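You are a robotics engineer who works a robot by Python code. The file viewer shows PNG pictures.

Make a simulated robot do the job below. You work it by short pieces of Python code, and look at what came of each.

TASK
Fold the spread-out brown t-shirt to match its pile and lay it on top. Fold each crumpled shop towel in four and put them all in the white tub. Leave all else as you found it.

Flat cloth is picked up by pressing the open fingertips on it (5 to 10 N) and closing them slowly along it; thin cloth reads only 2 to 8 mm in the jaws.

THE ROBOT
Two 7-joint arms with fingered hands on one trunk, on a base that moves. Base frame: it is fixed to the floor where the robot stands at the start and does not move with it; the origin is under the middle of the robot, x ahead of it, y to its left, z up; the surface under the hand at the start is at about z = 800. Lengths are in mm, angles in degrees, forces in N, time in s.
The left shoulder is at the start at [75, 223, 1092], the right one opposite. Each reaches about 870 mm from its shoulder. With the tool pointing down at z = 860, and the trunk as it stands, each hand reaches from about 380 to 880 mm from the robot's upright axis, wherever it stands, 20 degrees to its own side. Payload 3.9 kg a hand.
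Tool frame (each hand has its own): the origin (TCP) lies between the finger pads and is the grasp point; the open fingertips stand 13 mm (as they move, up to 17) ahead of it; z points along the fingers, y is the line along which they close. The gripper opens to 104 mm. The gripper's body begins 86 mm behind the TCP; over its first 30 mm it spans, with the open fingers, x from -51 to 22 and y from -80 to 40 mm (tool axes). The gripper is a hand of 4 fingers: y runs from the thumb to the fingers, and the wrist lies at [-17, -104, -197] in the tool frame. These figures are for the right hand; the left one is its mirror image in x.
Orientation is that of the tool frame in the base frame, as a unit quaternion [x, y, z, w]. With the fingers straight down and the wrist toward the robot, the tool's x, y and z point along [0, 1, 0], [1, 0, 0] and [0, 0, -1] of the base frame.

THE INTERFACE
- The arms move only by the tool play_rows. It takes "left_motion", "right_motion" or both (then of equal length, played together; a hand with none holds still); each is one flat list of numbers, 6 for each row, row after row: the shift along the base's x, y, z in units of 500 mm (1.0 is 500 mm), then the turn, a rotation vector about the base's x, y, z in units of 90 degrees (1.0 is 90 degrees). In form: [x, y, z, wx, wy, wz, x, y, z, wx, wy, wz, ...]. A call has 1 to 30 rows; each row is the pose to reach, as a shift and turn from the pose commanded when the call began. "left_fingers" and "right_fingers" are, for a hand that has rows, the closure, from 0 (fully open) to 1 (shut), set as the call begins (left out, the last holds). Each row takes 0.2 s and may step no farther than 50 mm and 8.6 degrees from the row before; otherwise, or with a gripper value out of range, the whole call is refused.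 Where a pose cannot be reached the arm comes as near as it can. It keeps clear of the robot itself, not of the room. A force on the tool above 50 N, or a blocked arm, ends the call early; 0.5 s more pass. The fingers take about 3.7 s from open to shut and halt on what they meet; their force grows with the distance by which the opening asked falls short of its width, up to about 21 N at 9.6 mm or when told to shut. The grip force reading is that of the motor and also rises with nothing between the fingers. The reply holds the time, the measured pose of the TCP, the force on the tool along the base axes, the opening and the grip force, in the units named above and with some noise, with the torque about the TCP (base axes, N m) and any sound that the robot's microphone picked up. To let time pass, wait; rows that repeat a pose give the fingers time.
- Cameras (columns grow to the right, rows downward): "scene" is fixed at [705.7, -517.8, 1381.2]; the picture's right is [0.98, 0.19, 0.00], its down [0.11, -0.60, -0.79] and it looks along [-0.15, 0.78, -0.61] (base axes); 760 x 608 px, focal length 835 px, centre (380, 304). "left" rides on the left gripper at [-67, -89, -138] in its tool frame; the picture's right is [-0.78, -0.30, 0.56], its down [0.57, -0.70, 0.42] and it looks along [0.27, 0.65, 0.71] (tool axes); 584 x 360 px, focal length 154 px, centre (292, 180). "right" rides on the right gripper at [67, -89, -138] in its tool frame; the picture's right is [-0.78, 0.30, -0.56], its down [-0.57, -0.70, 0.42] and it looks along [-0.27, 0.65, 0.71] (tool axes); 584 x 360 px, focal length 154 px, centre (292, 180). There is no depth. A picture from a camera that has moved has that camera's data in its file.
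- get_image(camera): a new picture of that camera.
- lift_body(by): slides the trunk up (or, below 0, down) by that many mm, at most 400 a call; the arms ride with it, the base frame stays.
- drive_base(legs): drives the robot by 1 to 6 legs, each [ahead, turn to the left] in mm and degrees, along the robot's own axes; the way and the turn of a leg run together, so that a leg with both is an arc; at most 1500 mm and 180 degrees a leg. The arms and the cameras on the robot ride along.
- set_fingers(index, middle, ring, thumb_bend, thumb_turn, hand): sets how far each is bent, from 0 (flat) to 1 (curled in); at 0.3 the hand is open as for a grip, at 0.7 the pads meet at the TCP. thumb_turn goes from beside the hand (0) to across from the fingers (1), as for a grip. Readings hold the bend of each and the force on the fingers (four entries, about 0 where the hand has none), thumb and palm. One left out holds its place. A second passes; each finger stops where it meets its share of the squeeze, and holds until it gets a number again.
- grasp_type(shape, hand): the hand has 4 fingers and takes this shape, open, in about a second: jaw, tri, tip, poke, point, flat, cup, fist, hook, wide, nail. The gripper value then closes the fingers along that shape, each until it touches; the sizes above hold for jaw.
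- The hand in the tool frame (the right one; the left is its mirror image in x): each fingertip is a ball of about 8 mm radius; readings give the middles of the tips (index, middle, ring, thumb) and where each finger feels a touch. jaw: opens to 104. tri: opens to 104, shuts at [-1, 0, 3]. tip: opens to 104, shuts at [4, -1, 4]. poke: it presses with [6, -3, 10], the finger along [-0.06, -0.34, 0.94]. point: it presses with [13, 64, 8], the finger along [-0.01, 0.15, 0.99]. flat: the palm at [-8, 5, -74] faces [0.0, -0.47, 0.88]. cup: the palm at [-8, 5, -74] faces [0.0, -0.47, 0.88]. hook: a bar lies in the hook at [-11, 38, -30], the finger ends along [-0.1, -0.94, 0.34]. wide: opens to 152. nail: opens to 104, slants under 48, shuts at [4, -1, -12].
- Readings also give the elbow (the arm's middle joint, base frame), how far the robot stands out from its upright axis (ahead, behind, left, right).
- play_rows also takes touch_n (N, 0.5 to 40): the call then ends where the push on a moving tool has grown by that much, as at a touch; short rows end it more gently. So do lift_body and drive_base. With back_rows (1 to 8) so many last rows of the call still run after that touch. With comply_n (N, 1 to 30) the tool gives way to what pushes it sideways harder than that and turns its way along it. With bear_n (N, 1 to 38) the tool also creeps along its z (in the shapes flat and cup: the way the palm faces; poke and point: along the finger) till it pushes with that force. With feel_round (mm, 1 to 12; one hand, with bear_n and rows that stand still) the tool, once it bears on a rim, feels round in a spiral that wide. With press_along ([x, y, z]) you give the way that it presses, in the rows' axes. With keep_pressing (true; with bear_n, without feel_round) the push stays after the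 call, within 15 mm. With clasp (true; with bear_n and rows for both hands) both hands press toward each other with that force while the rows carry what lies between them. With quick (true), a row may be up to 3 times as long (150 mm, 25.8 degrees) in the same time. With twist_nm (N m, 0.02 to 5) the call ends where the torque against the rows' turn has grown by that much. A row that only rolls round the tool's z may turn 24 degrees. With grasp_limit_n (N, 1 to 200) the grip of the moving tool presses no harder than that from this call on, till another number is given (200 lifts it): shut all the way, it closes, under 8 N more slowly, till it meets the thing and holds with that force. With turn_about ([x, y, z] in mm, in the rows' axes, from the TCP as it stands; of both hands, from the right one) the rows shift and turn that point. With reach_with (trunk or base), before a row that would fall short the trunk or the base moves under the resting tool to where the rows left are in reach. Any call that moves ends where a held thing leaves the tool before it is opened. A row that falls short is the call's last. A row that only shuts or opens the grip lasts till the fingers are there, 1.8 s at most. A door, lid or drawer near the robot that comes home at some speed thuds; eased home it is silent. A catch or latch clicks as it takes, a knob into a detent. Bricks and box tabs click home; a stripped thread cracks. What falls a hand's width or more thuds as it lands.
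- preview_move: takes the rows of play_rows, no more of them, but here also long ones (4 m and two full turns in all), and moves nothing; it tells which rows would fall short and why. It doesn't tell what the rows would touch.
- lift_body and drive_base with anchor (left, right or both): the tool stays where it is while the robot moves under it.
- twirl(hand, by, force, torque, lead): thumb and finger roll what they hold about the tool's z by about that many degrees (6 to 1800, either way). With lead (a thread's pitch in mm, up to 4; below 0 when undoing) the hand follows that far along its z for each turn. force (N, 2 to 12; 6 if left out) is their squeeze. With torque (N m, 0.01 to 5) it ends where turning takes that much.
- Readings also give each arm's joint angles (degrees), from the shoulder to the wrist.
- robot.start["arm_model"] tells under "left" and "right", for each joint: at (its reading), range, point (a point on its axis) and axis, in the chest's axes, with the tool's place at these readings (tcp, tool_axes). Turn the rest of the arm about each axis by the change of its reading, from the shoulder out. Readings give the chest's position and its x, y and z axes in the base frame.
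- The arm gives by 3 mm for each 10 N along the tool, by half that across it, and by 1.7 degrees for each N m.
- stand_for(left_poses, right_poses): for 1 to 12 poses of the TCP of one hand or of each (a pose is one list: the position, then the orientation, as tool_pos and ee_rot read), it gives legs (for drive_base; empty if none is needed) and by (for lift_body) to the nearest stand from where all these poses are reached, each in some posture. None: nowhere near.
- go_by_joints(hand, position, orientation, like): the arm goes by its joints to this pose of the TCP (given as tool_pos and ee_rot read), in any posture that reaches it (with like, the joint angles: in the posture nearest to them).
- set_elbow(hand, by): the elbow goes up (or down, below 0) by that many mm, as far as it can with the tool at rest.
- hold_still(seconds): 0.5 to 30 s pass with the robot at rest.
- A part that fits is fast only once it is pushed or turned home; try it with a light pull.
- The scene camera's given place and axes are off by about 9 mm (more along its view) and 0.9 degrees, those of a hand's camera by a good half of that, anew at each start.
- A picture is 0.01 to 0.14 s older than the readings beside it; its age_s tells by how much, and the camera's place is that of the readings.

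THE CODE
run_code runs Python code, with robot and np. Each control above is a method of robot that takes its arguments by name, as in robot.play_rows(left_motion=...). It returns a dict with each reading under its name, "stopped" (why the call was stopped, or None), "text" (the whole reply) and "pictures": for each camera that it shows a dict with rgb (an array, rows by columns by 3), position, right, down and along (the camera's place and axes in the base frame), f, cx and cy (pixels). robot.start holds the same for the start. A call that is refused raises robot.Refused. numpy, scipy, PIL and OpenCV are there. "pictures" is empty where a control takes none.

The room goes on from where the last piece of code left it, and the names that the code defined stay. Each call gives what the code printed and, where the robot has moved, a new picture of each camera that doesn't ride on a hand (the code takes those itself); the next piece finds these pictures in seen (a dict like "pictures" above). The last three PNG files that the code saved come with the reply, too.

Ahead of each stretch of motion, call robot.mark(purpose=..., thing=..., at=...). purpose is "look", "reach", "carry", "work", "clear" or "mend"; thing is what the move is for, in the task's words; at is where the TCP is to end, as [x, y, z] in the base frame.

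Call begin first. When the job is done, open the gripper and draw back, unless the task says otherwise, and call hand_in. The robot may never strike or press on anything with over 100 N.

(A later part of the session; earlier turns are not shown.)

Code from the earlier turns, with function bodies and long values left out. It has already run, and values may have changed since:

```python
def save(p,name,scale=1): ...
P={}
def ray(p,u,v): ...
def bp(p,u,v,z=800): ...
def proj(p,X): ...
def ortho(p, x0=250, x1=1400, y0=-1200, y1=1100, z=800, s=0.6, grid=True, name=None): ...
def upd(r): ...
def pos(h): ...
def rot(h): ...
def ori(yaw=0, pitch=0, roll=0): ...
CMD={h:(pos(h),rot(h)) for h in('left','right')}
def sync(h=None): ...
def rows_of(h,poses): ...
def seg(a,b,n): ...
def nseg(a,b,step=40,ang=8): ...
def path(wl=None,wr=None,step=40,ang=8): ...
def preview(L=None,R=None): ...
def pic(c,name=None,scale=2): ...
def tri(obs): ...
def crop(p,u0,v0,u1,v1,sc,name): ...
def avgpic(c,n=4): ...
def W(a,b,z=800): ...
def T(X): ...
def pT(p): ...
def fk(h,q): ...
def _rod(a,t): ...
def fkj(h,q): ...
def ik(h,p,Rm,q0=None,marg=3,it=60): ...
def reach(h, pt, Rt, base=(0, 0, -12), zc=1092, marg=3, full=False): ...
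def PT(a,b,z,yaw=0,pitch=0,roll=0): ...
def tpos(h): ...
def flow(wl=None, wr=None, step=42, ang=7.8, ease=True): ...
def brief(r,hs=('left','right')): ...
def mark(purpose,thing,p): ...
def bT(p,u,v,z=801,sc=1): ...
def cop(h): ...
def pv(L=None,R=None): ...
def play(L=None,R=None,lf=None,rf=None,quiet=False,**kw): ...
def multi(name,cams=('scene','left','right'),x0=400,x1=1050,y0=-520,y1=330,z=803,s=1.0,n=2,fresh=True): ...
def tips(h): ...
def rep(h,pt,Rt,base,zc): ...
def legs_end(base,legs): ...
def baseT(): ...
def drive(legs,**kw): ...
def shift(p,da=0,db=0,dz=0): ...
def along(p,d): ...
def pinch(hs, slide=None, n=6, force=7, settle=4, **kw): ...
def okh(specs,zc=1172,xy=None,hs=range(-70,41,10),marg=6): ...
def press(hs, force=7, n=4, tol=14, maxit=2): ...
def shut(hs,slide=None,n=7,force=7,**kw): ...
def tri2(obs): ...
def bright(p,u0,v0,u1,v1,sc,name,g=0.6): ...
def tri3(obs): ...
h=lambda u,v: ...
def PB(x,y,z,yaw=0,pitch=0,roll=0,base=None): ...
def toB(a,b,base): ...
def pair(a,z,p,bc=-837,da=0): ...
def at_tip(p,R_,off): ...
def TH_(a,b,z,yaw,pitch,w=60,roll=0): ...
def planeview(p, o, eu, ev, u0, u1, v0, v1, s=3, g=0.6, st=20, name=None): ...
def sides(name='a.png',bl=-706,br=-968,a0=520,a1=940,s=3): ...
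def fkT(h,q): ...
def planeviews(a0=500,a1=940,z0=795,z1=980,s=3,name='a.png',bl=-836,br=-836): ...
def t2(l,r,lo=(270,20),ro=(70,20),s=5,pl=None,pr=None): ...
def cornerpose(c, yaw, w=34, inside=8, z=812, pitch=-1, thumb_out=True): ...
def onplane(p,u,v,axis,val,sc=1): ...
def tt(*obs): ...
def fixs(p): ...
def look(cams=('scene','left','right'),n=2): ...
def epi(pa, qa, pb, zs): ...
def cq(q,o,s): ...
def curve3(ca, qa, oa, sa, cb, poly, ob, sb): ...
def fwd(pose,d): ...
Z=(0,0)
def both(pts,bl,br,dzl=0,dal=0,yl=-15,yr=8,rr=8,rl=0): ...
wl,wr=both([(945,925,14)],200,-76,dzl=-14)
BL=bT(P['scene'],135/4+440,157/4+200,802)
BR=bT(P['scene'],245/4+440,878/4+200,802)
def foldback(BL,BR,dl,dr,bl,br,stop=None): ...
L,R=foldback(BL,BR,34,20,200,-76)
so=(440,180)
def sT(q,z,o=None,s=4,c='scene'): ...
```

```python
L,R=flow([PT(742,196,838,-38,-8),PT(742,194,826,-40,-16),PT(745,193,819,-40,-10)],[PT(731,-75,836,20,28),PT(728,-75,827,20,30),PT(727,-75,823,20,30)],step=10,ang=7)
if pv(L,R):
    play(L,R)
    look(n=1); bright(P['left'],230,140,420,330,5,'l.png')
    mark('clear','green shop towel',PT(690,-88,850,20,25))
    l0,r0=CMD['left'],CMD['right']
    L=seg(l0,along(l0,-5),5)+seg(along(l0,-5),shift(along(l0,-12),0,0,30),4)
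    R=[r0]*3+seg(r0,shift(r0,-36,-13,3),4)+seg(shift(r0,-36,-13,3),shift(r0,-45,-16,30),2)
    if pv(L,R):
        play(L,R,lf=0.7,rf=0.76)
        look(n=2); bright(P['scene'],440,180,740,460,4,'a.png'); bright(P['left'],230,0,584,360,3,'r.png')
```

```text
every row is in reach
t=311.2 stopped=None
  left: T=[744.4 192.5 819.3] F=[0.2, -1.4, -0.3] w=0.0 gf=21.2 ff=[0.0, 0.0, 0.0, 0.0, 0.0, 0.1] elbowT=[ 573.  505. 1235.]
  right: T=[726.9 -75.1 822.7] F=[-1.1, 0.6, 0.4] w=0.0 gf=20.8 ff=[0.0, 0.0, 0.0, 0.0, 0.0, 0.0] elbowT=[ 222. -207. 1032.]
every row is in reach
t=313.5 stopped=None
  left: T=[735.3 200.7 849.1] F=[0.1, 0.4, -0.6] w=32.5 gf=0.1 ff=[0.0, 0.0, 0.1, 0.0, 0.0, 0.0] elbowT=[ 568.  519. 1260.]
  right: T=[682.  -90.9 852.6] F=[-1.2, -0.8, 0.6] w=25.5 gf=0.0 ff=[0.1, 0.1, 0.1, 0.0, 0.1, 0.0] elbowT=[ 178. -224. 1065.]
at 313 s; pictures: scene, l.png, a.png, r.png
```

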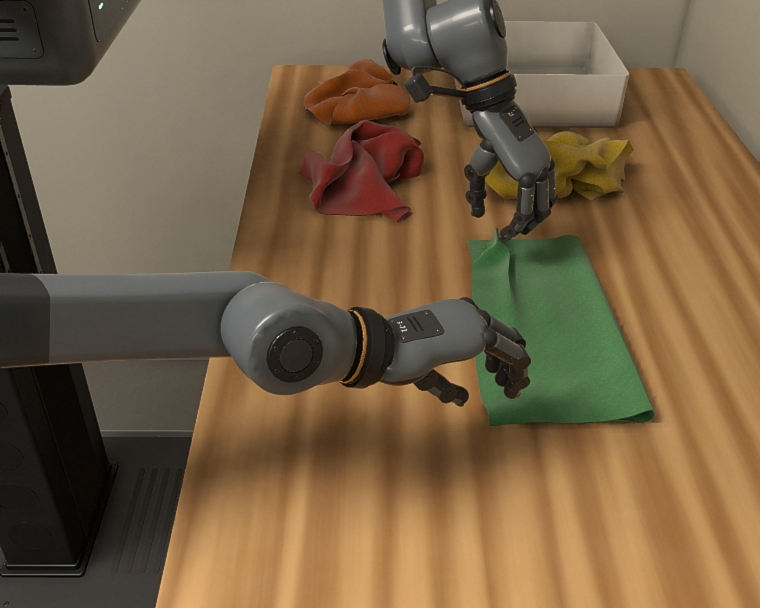

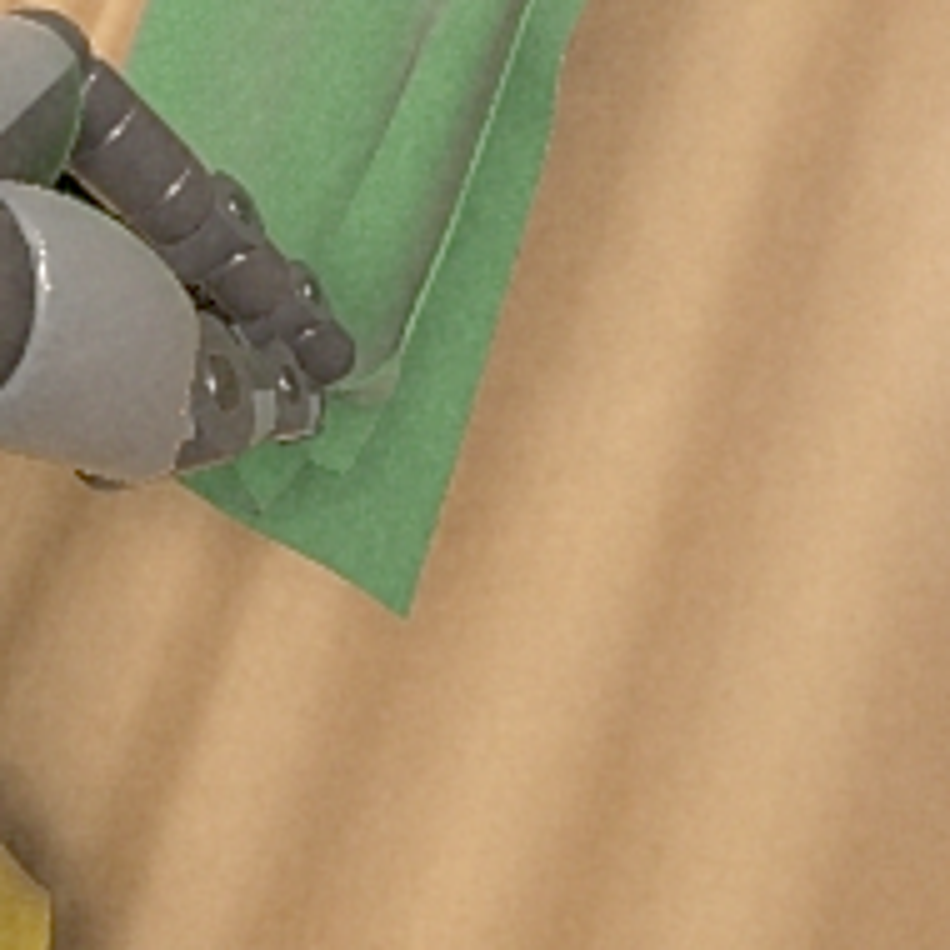

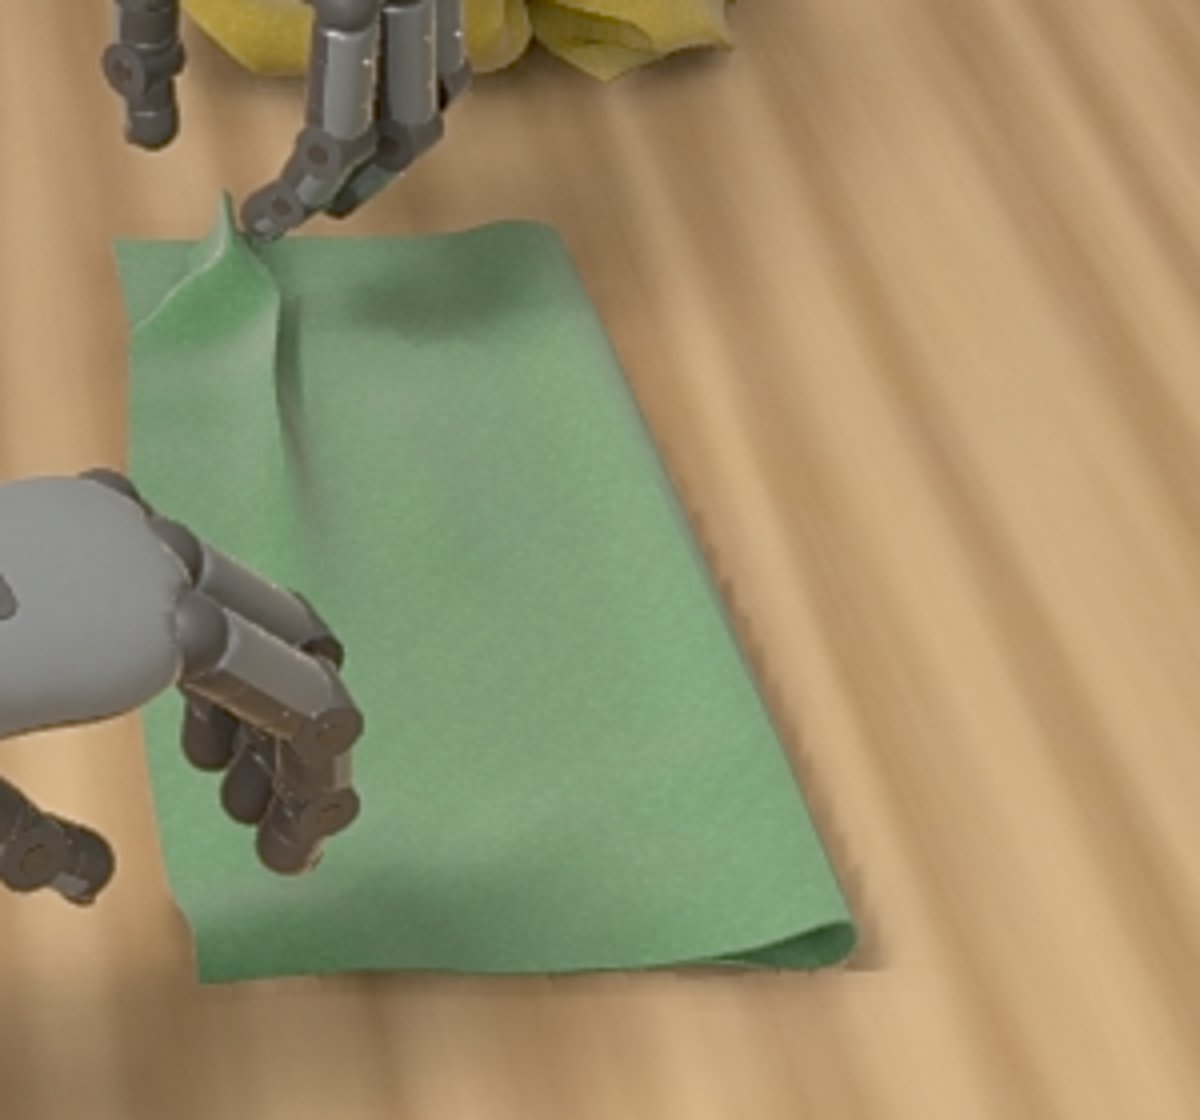

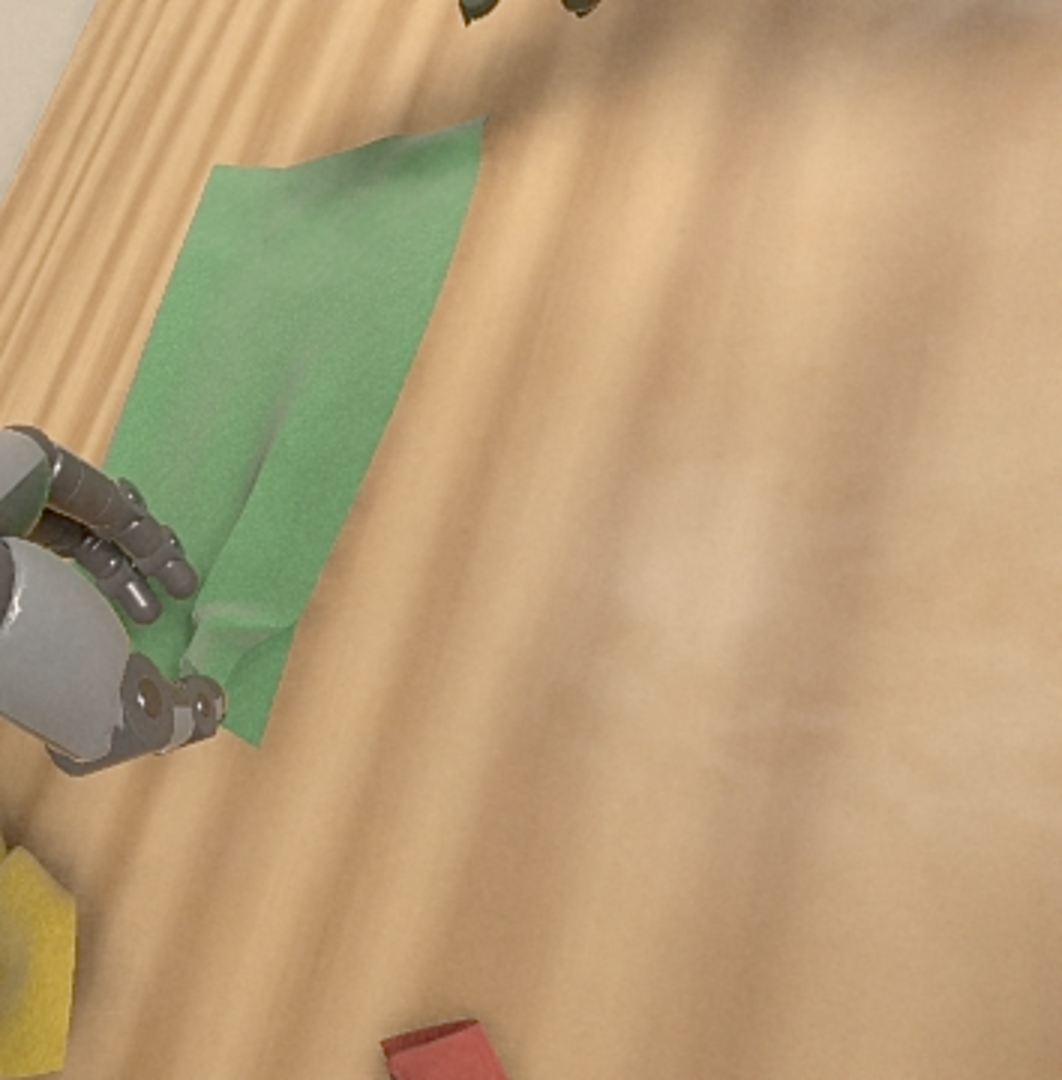

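```python
look(n=4)
bright(P['scene'],455,215,545,305,10,'a.png'); bright(P['left'],270,170,360,260,10,'l.png'); bright(P['right'],0,0,380,300,3,'r.png')
```

```text
at 313 s; pictures: a.png, l.png, r.png
```

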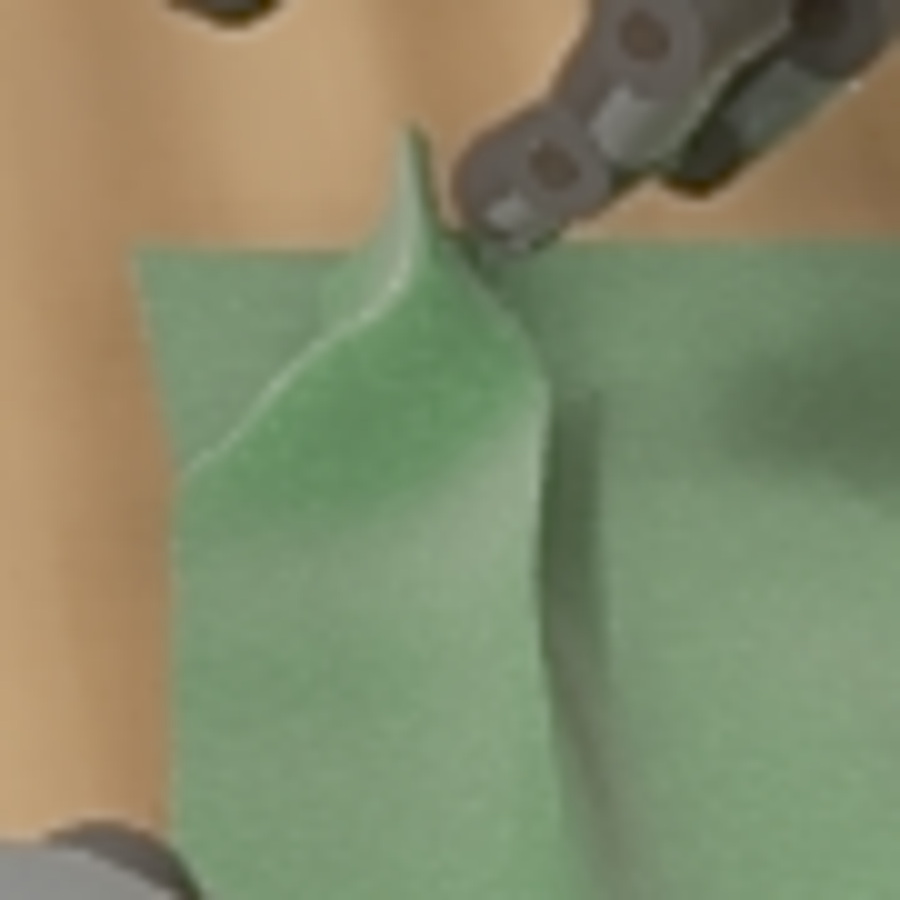

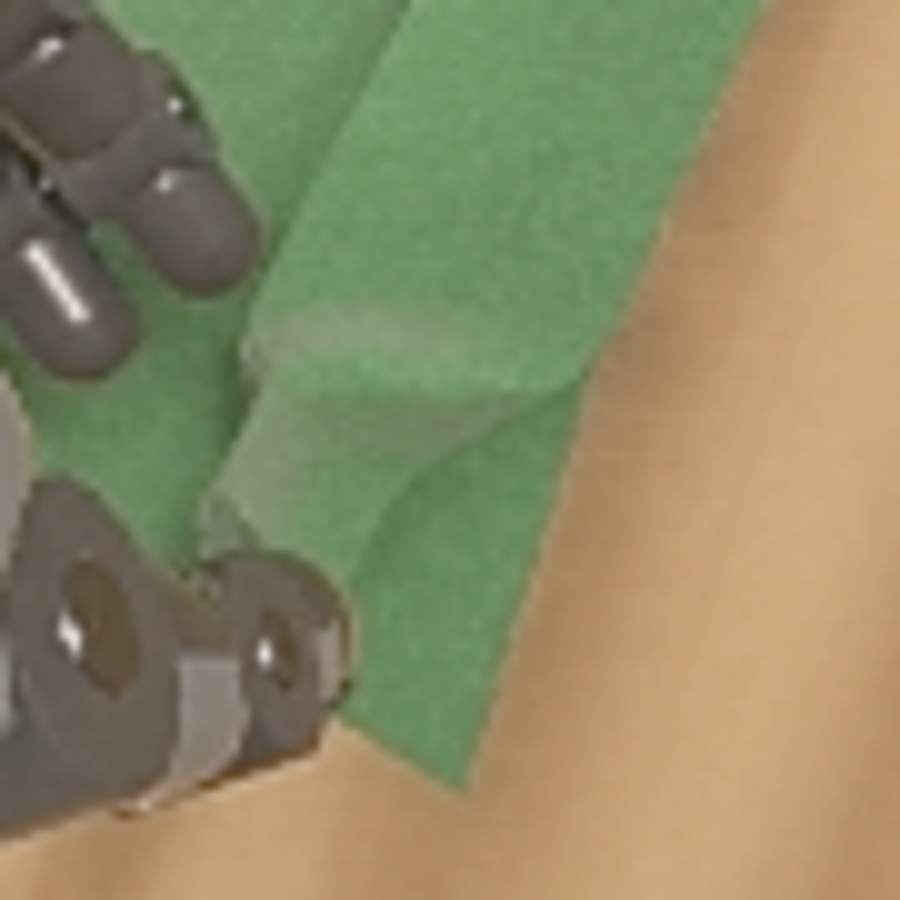

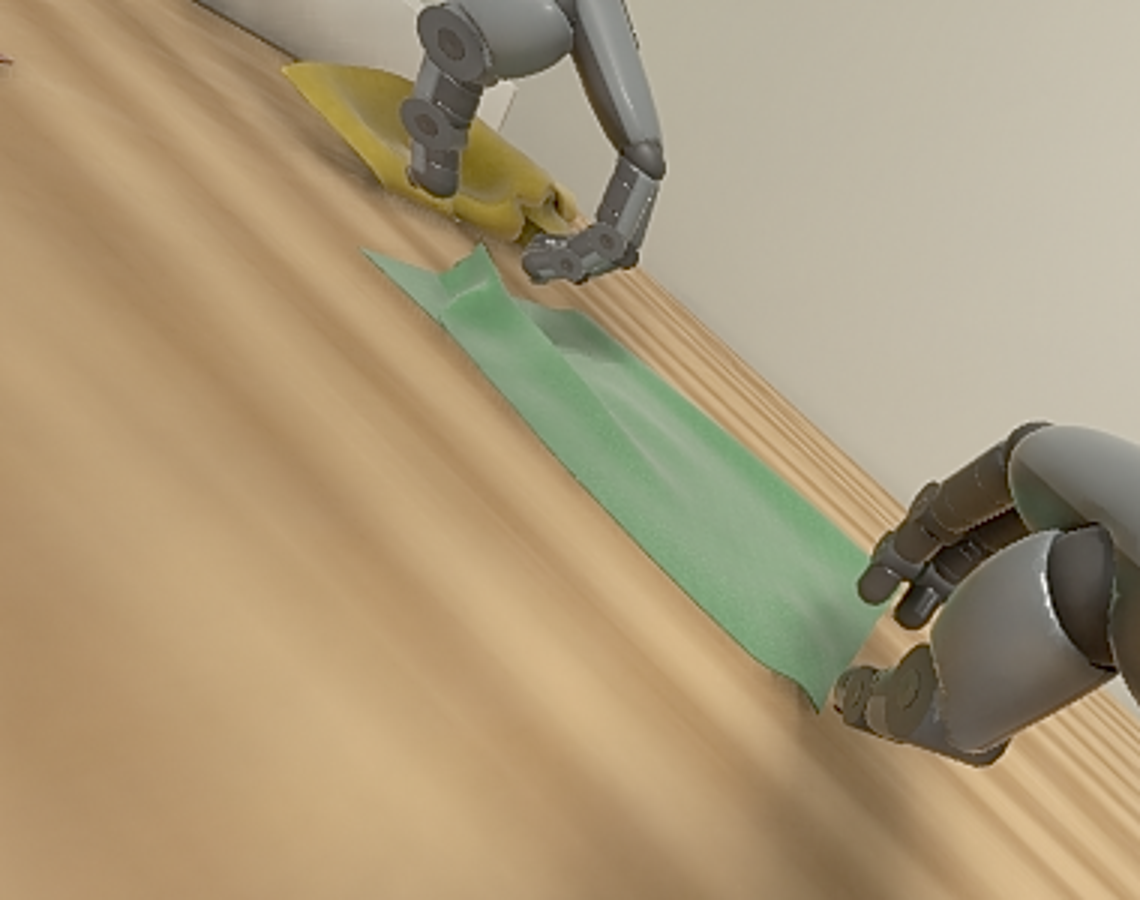

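```python
pm=PT(770,72,819,-90,-1)
mark('reach','green shop towel middle',pm)
L,R=flow([PT(750,160,865,-60,-5),shift(pm,0,5,25),pm],[PT(670,-110,890,22,25),PT(660,-130,930,25,30),PT(660,-135,940,25,30)],step=30)
if pv(L,R):
    play(L,R,lf=0.52,rf=0.6)
    look(n=2); multi('a.png',('scene','left'),x0=640,x1=900,y0=-140,y1=280,z=803,s=2,fresh=False); bright(P['scene'],440,180,740,460,4,'r.png')
    print(tips('left'))
    for t in tips('left'): print(np.round((proj(P['scene'],W(*t))[0]-[440,180])*4))
```

```text
every row is in reach
t=315.8 stopped=None
  left: T=[769.7  72.6 818.6] F=[-0.5, 0.3, -0.9] w=48.6 gf=0.1 ff=[0.0, 0.1, 0.1, 0.1, 0.1, 0.1] elbowT=[ 563.  405. 1160.]
  right: T=[ 660.2 -134.8  939.8] F=[-1.0, -0.7, 0.6] w=40.8 gf=0.1 ff=[0.0, 0.1, 0.1, 0.1, 0.0, 0.0] elbowT=[ 178. -273. 1200.]
[[759.  41. 814.]
 [780.  40. 815.]
 [801.  39. 818.]
 [770. 107. 817.]]
[386. 573.]
[465. 571.]
[545. 564.]
[388. 418.]
at 316 s; pictures: scene, a.png, r.png
```

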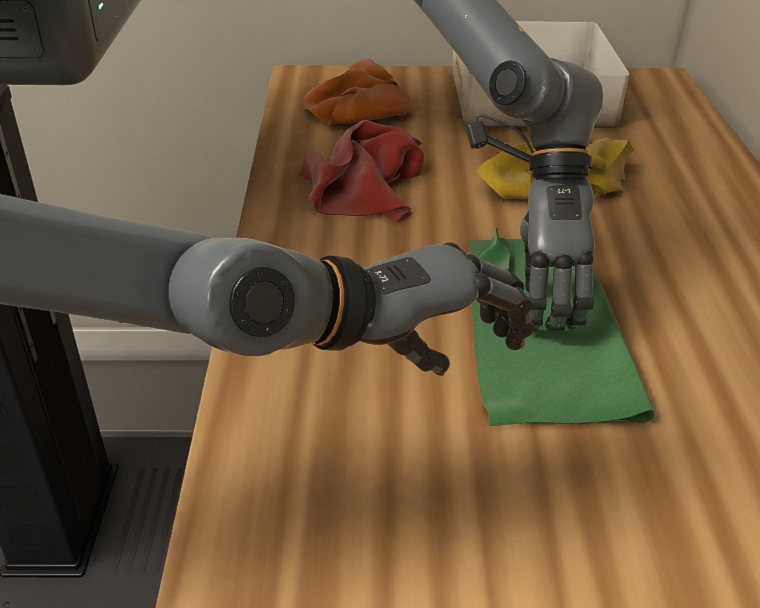

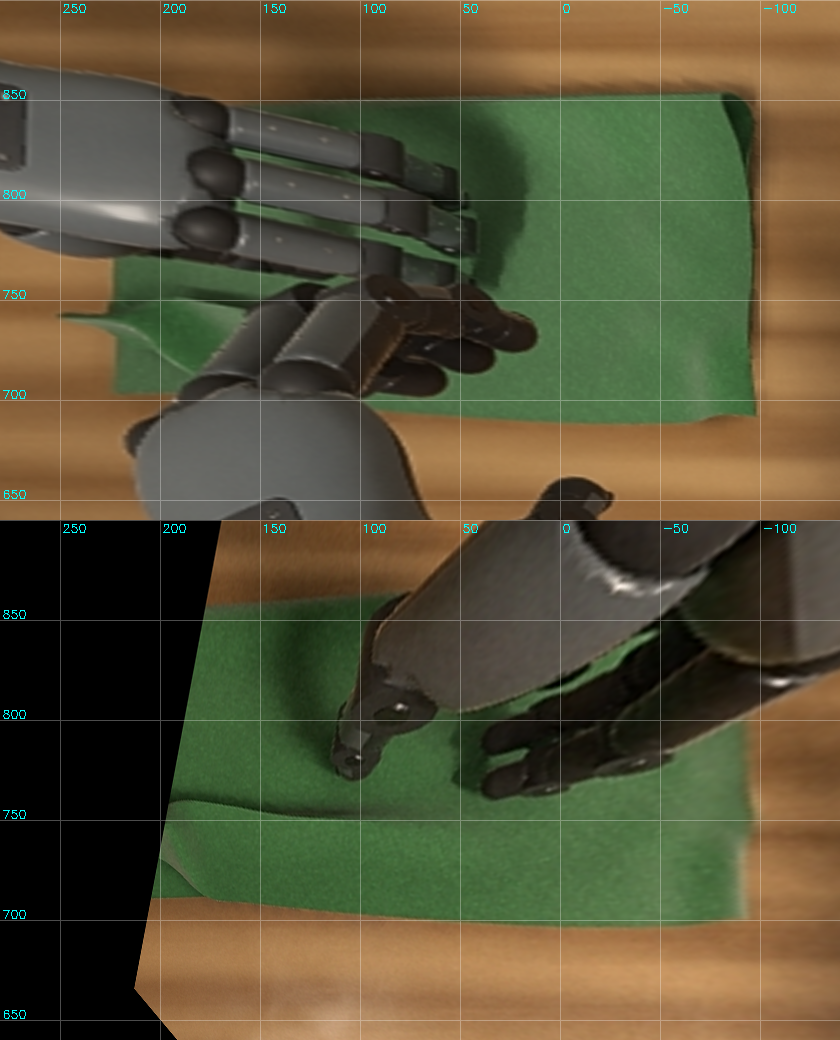

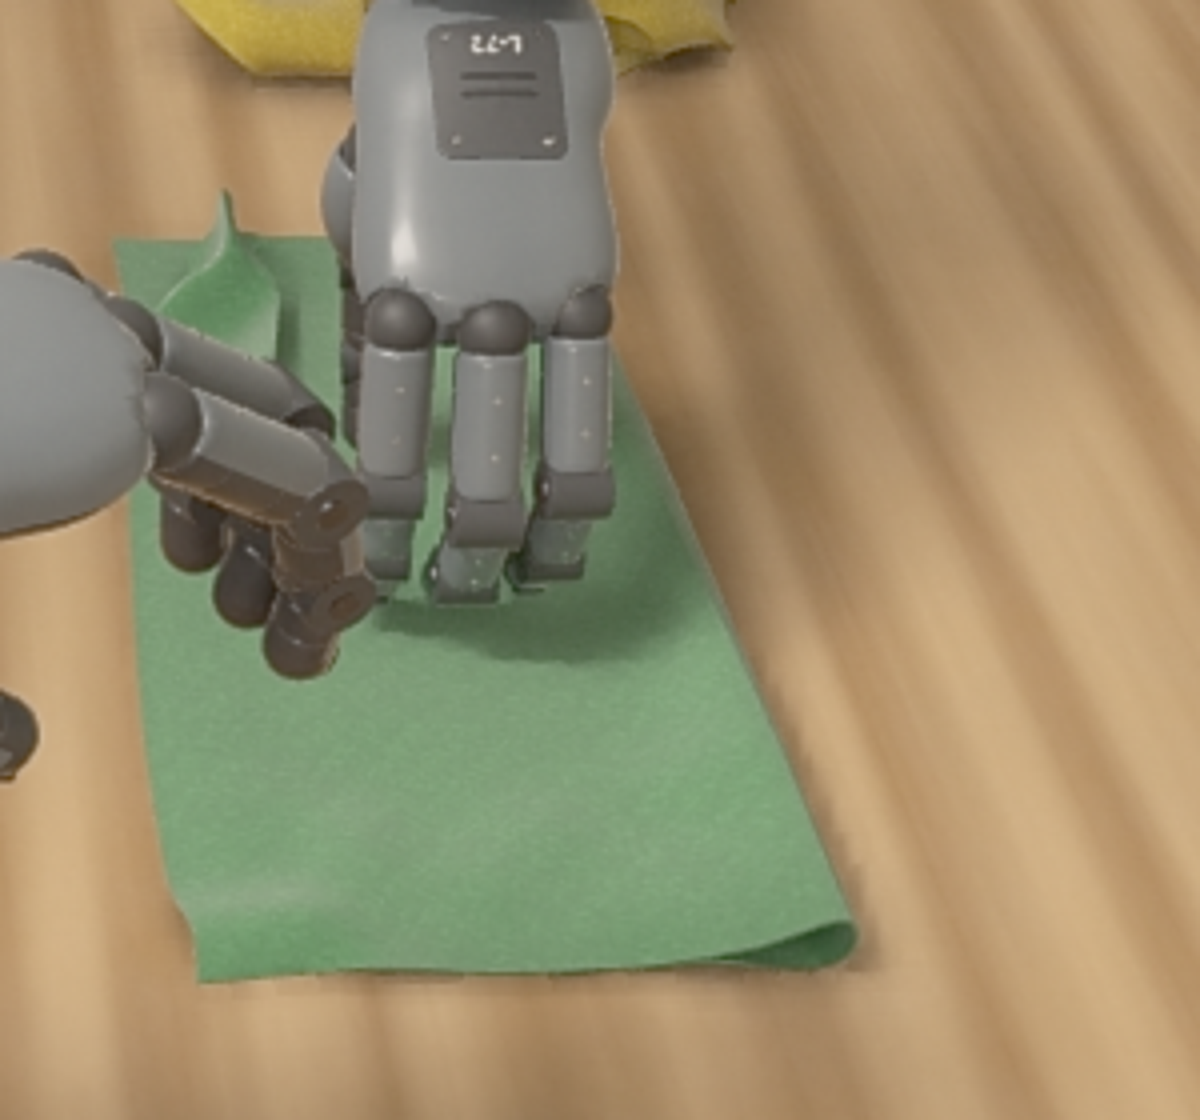

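```python
pm=PT(770,66,816,-90,0)
play([pm],None)
press(['left'],8)
shut(['left'],n=9,force=8)
mark('work','green shop towel second fold',PT(770,66,980,-90,0))
L,R=flow([PT(770,66,865,-90,0)],None,step=18)
if pv(L,None): play(L,None)
look(n=1); bright(P['scene'],440,180,740,460,4,'a.png'); bright(P['right'],0,0,400,300,3,'r.png')
```

```text
t=316.4 stopped=None
  left: T=[769.9  65.8 816.1] F=[0.0, 0.0, -0.9] w=48.6 gf=0.1 ff=[0.1, 0.0, 0.2, 0.1, 0.1, 0.0] elbowT=[ 561.  400. 1156.]
t=317.7 stopped=None
  left: T=[770.   65.5 810.4] F=[-0.4, 0.9, 9.6] w=48.8 gf=0.0 ff=[0.1, 0.1, 0.1, 0.0, 0.0, 0.1] elbowT=[ 559.  397. 1150.]
{'left': array([-11.,  32.])}
t=319.0 stopped=None
  left: T=[769.7  65.9 811.9] F=[-0.4, 0.4, 7.3] w=50.4 gf=0.0 ff=[0.0, 0.0, 0.0, 0.0, 0.0, 0.0] elbowT=[ 560.  408. 1147.]
{'left': array([ -5., -35.])}
t=320.1 stopped=None
  left: T=[770.1  65.6 810.2] F=[-1.1, 0.4, 7.0] w=49.9 gf=0.0 ff=[0.0, 0.0, 0.0, 0.0, 0.0, 0.0] elbowT=[ 559.  397. 1150.]
{'left': array([-10.,  45.])}
t=322.8 stopped=None
  left: T=[770.9  66.  810.8] F=[0.8, 0.5, 6.8] w=9.5 gf=21.2 ff=[0.0, 0.0, 0.0, 0.0, 0.0, 0.0] elbowT=[ 560.  397. 1150.]
{'left': array([-7., 11.])}
every row is in reach
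t=324.5 stopped=None
  left: T=[768.8  66.1 862.9] F=[0.2, 0.0, -1.4] w=0.9 gf=21.1 ff=[0.0, 0.1, 0.0, 0.1, 0.0, 0.1] elbowT=[ 571.  422. 1181.]
at 325 s; pictures: scene, a.png, r.png
```

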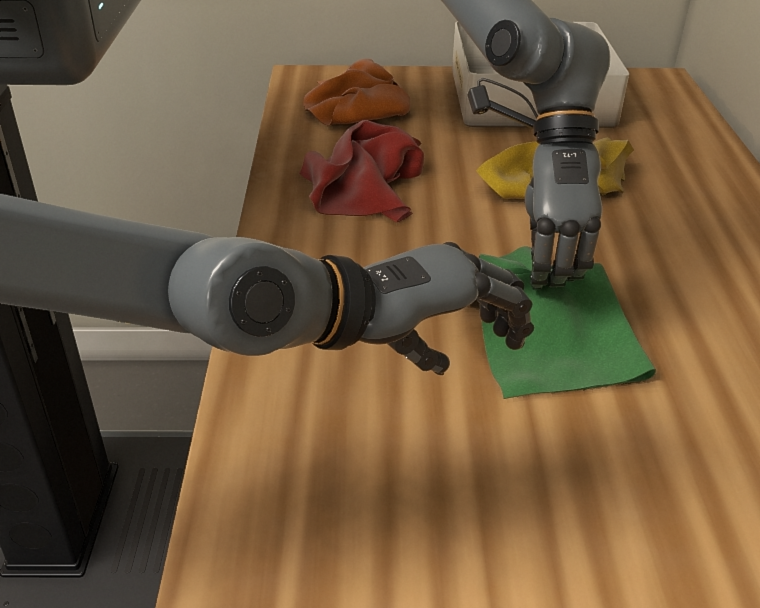

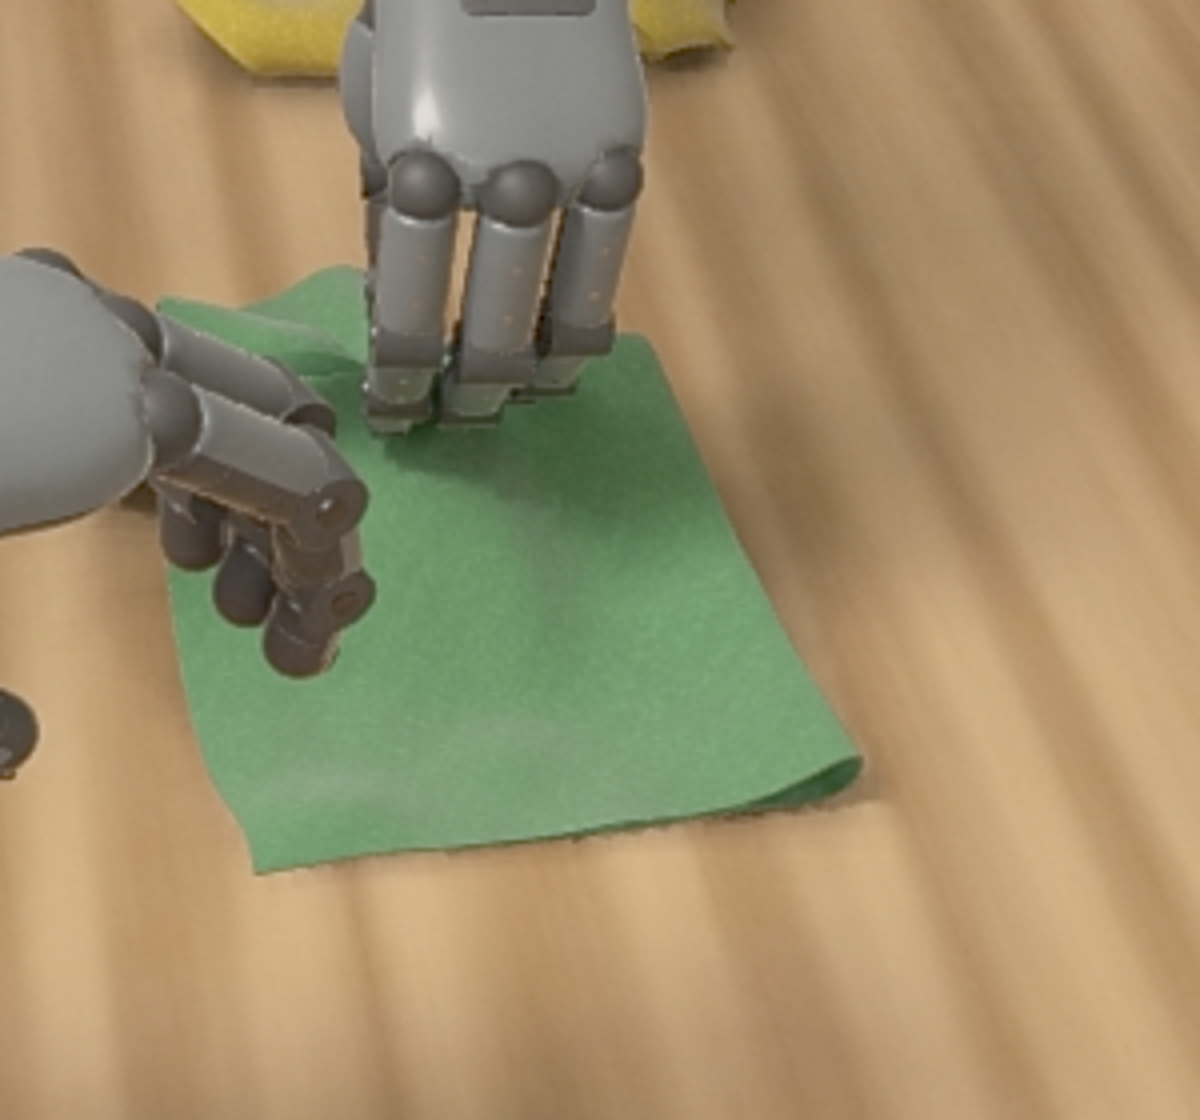

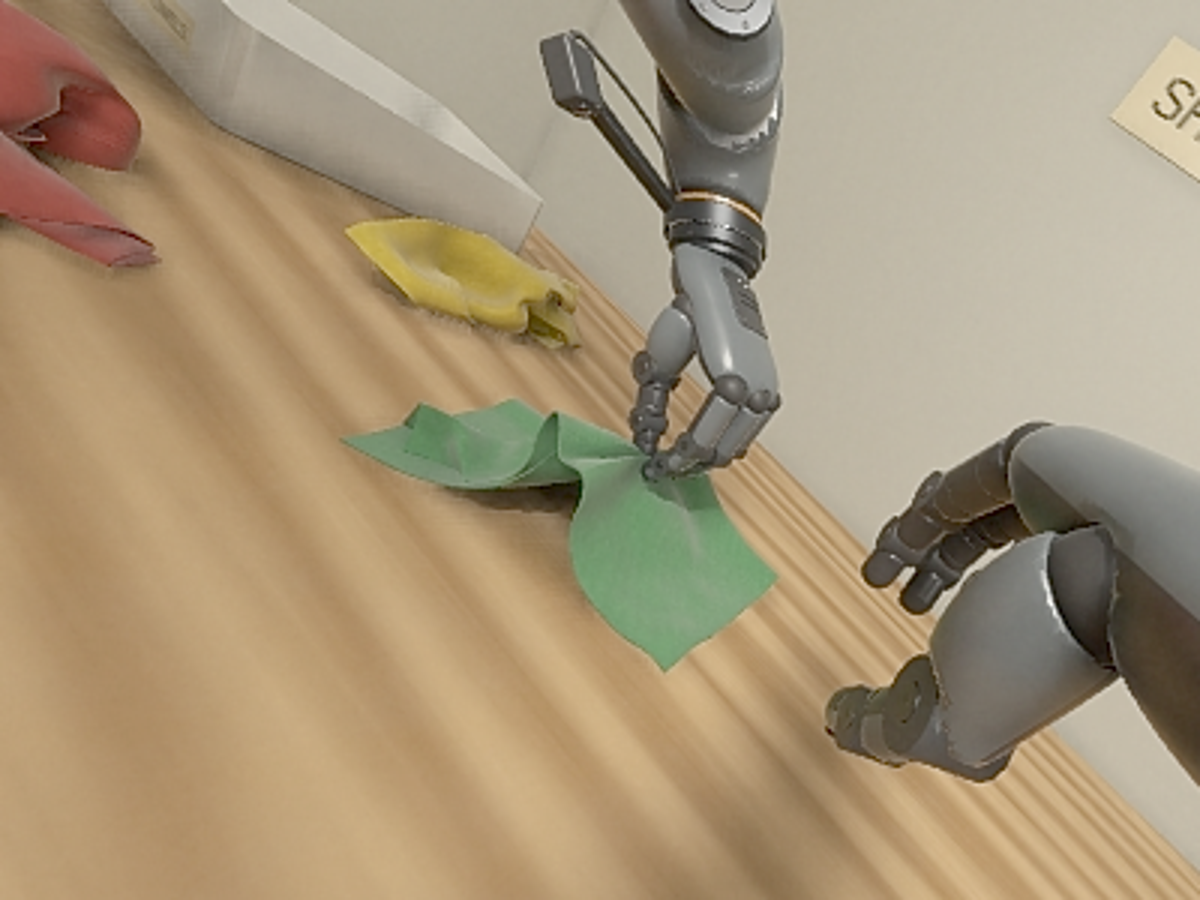

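```python
L,R=flow([PT(768,70,985,-90,0)],None,step=30)
if pv(L,None): play(L,None)
look(n=2); bright(P['scene'],460,100,700,380,4,'a.png'); bright(P['right'],80,40,330,240,5,'r.png')
```

```text
every row is in reach
t=326.1 stopped=None
  left: T=[768.   70.2 984.9] F=[0.3, 0.0, -1.0] w=0.9 gf=21.4 ff=[0.0, 0.0, 0.0, 0.0, 0.1, 0.0] elbowT=[ 579.  453. 1254.]
at 327 s; pictures: scene, a.png, r.png
```

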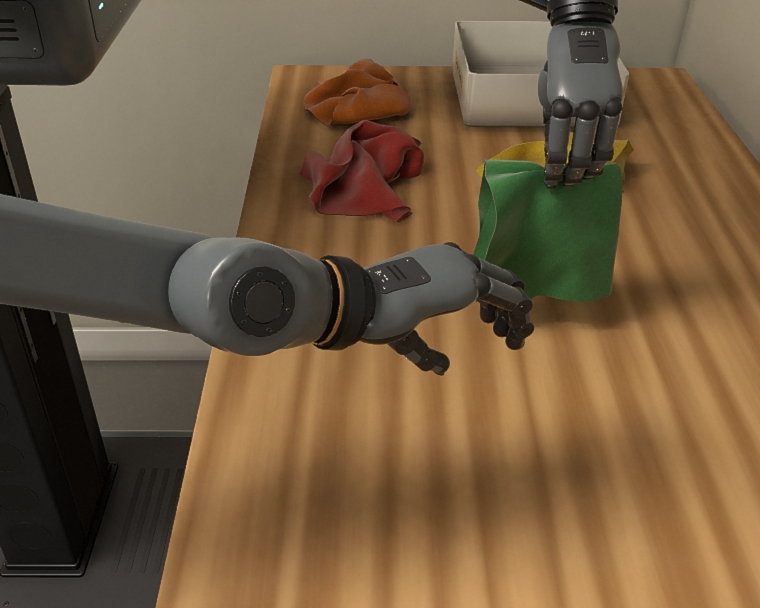

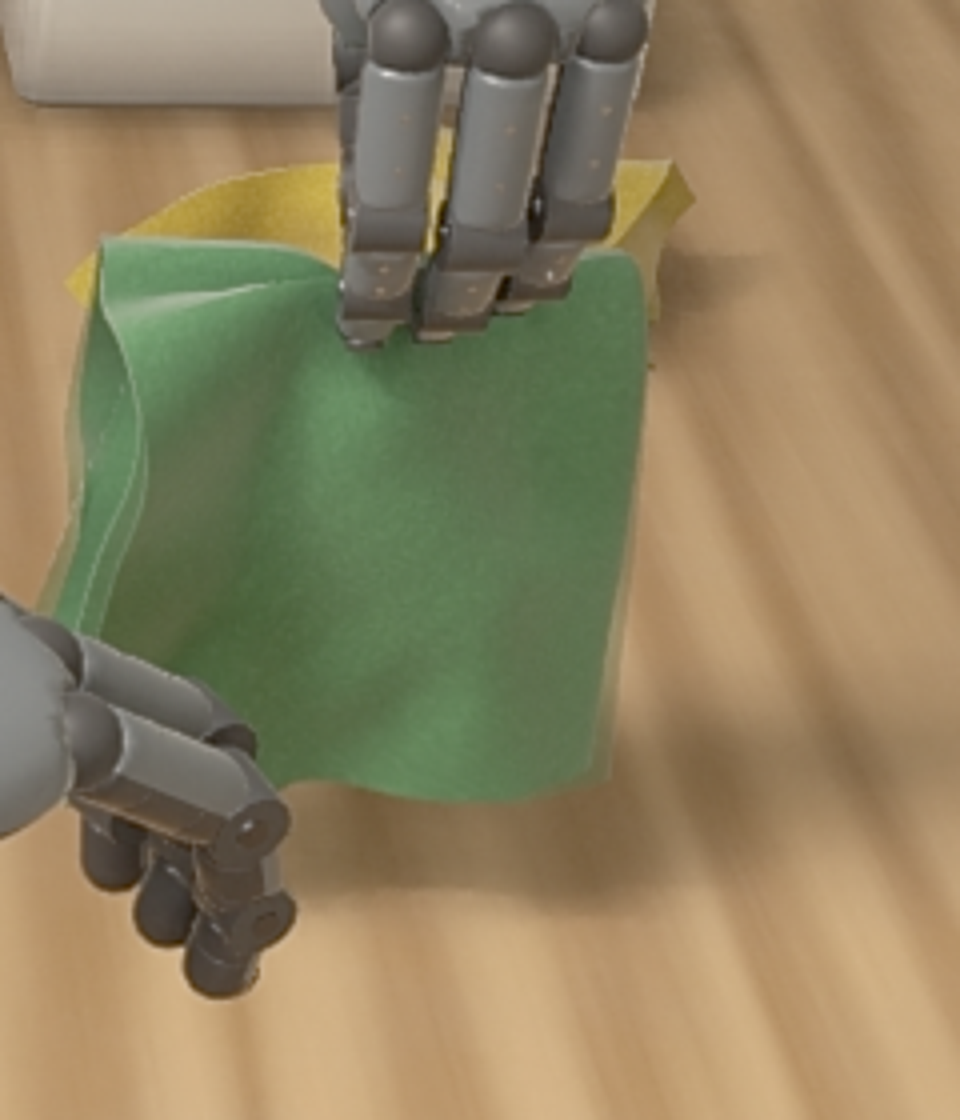

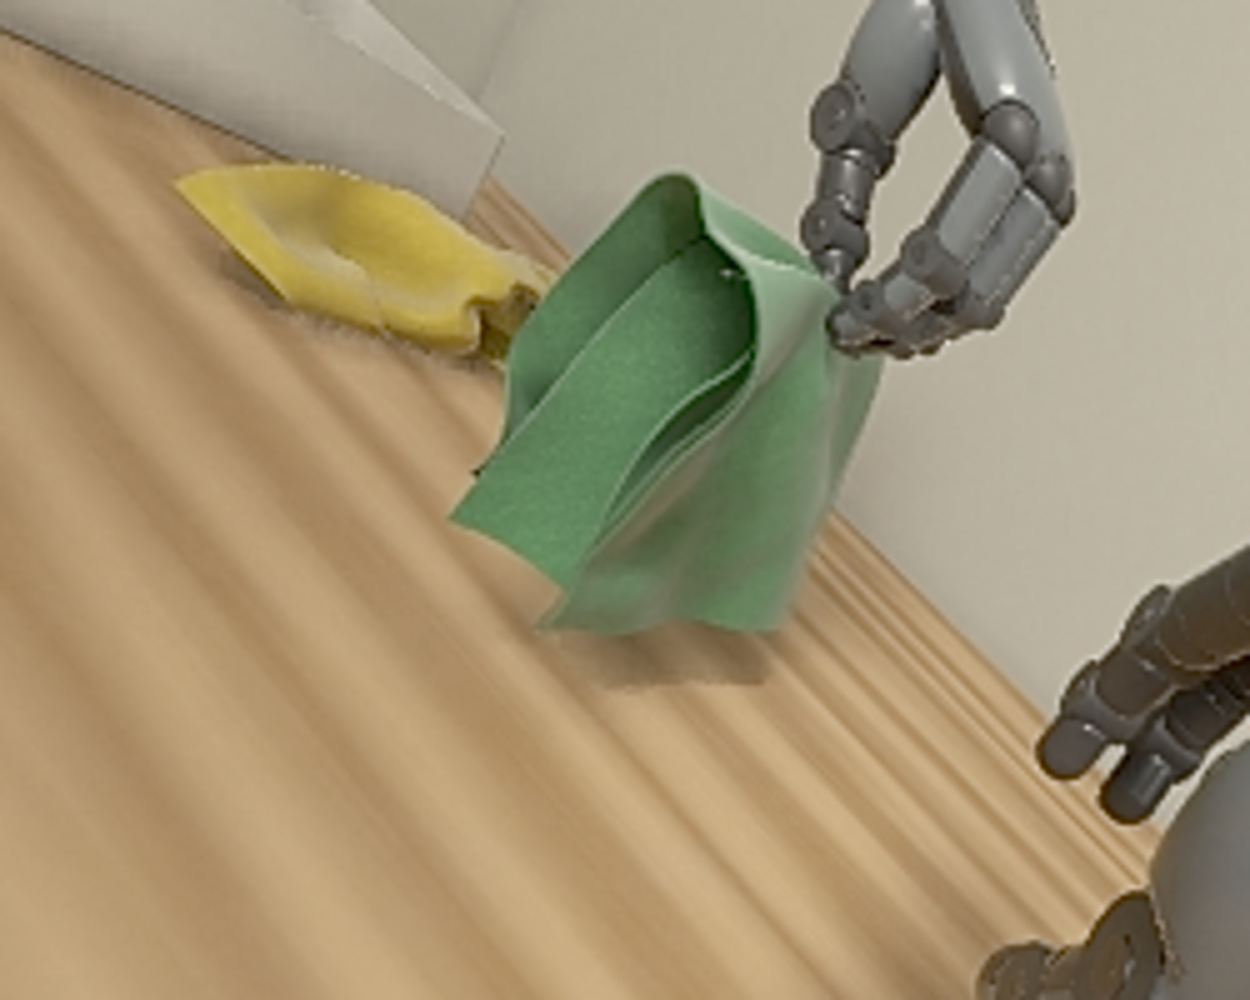

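```python
ps=P['scene']
print([bT(ps,*q,925) for q in [(471,73),(628,75),(456,22),(597,22)]],[bT(ps,*q,800) for q in [(466,125),(618,126)]])
mark('carry','green shop towel',PT(925,660,835,0,0))
L,R=flow([PT(760,250,1050,-60,3),PT(715,520,1065,-15,8),PT(715,655,1050,0,8)],None,step=42)
if pv(L,None):
    play(L,None)
    look(n=2); save(P['left'],'l.png',2)
    ortho(pT(P['left']),x0=700,x1=1050,y0=490,y1=840,z=925,s=2,name='a.png')
```

```text
[array([723.5, 455.3, 925. ]), array([939.3, 443.5, 925. ]), array([720.5, 659.9, 925. ]), array([943.2, 655. , 925. ])] [array([733.2, 552.4, 800. ]), array([970.9, 543.6, 800. ])]
every row is in reach
t=330.8 stopped=None
  left: T=[ 715.1  655.2 1050. ] F=[-0.1, -0.2, -0.6] w=0.0 gf=21.1 ff=[0.1, 0.0, 0.1, 0.0, 0.0, 0.1] elbowT=[ 246.  723. 1318.]
at 332 s; pictures: scene, l.png, a.png
```

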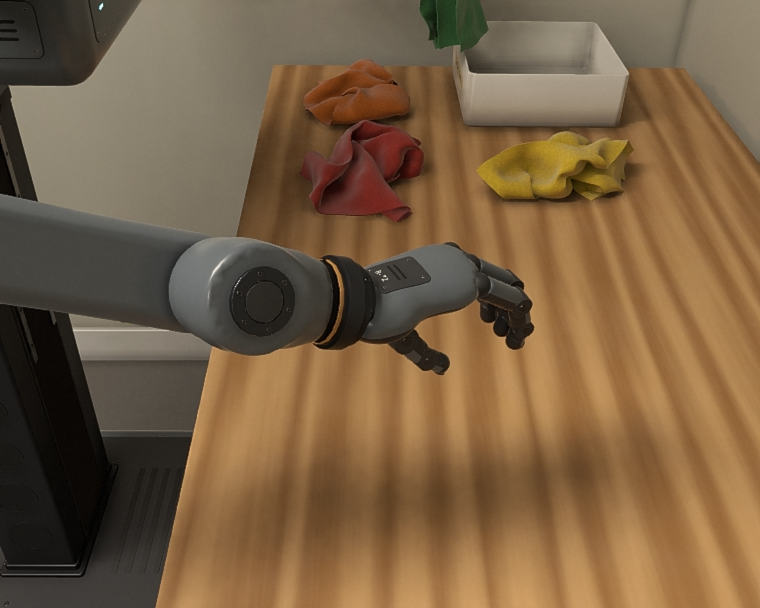

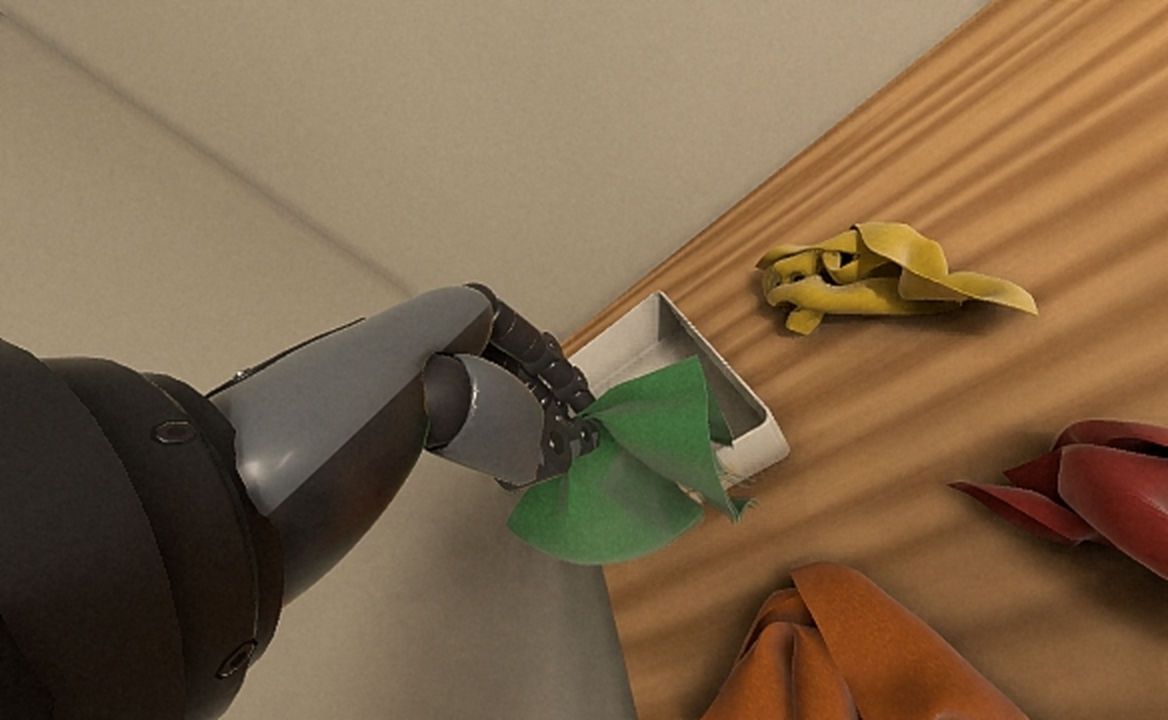

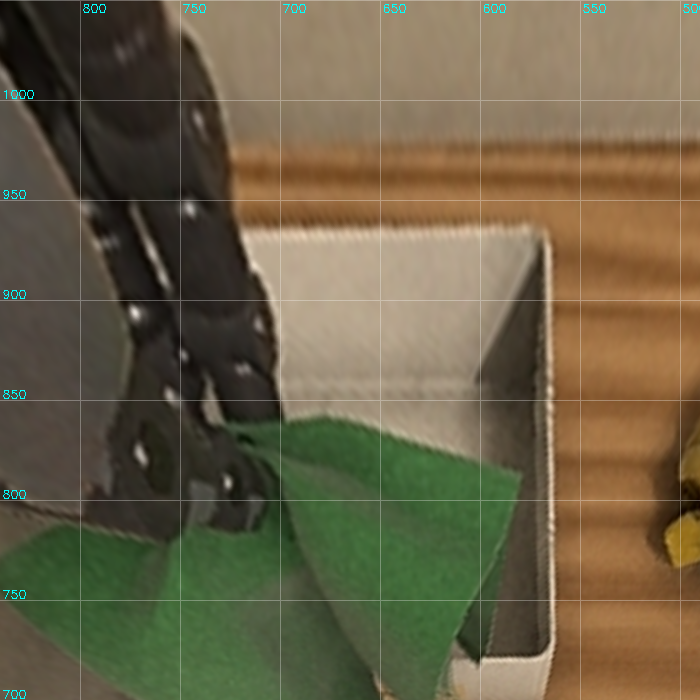

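```python
print(tt(('scene',(629,74),Z,1),('left',(660,291),Z,2)),tt(('scene',(470,73),Z,1),('left',(773,417),Z,2)))
print(bT(P['left'],790,457,800,2),bT(P['left'],660,337,803,2))
for z in (880,885,890): print(z,[bT(ps,*q,z) for q in [(470,73),(629,74),(455,22),(598,22)]],bT(P['left'],660,291,z,2),bT(P['left'],773,417,z,2))
Pl_tub=P['left']; bright(P['left'],360,90,584,360,4,'l.png')
```

```text
(array([981., 562., 881.]), [[1.8, -2.1], [1.0, 1.0]]) (array([738., 560., 883.]), [[1.7, -0.8], [1.2, 1.4]])
[734.9 565.1 800. ] [988.4 603.5 803. ]
880 [array([735.8, 564.7, 880. ]), array([977. , 555.5, 880. ]), array([732.4, 789.5, 880. ]), array([980.5, 784. , 880. ])] [988.8 562.3 880. ] [742.5 559.5 880. ]
885 [array([734.3, 552.5, 885. ]), array([973. , 543.4, 885. ]), array([730.9, 775.1, 885. ]), array([976.6, 769.7, 885. ])] [982.3 562.8 885. ] [740.1 560.  885. ]
890 [array([732.8, 540.4, 890. ]), array([969.1, 531.4, 890. ]), array([729.4, 760.7, 890. ]), array([972.6, 755.3, 890. ])] [975.7 563.2 890. ] [737.8 560.5 890. ]
at 332 s; pictures: l.png
```

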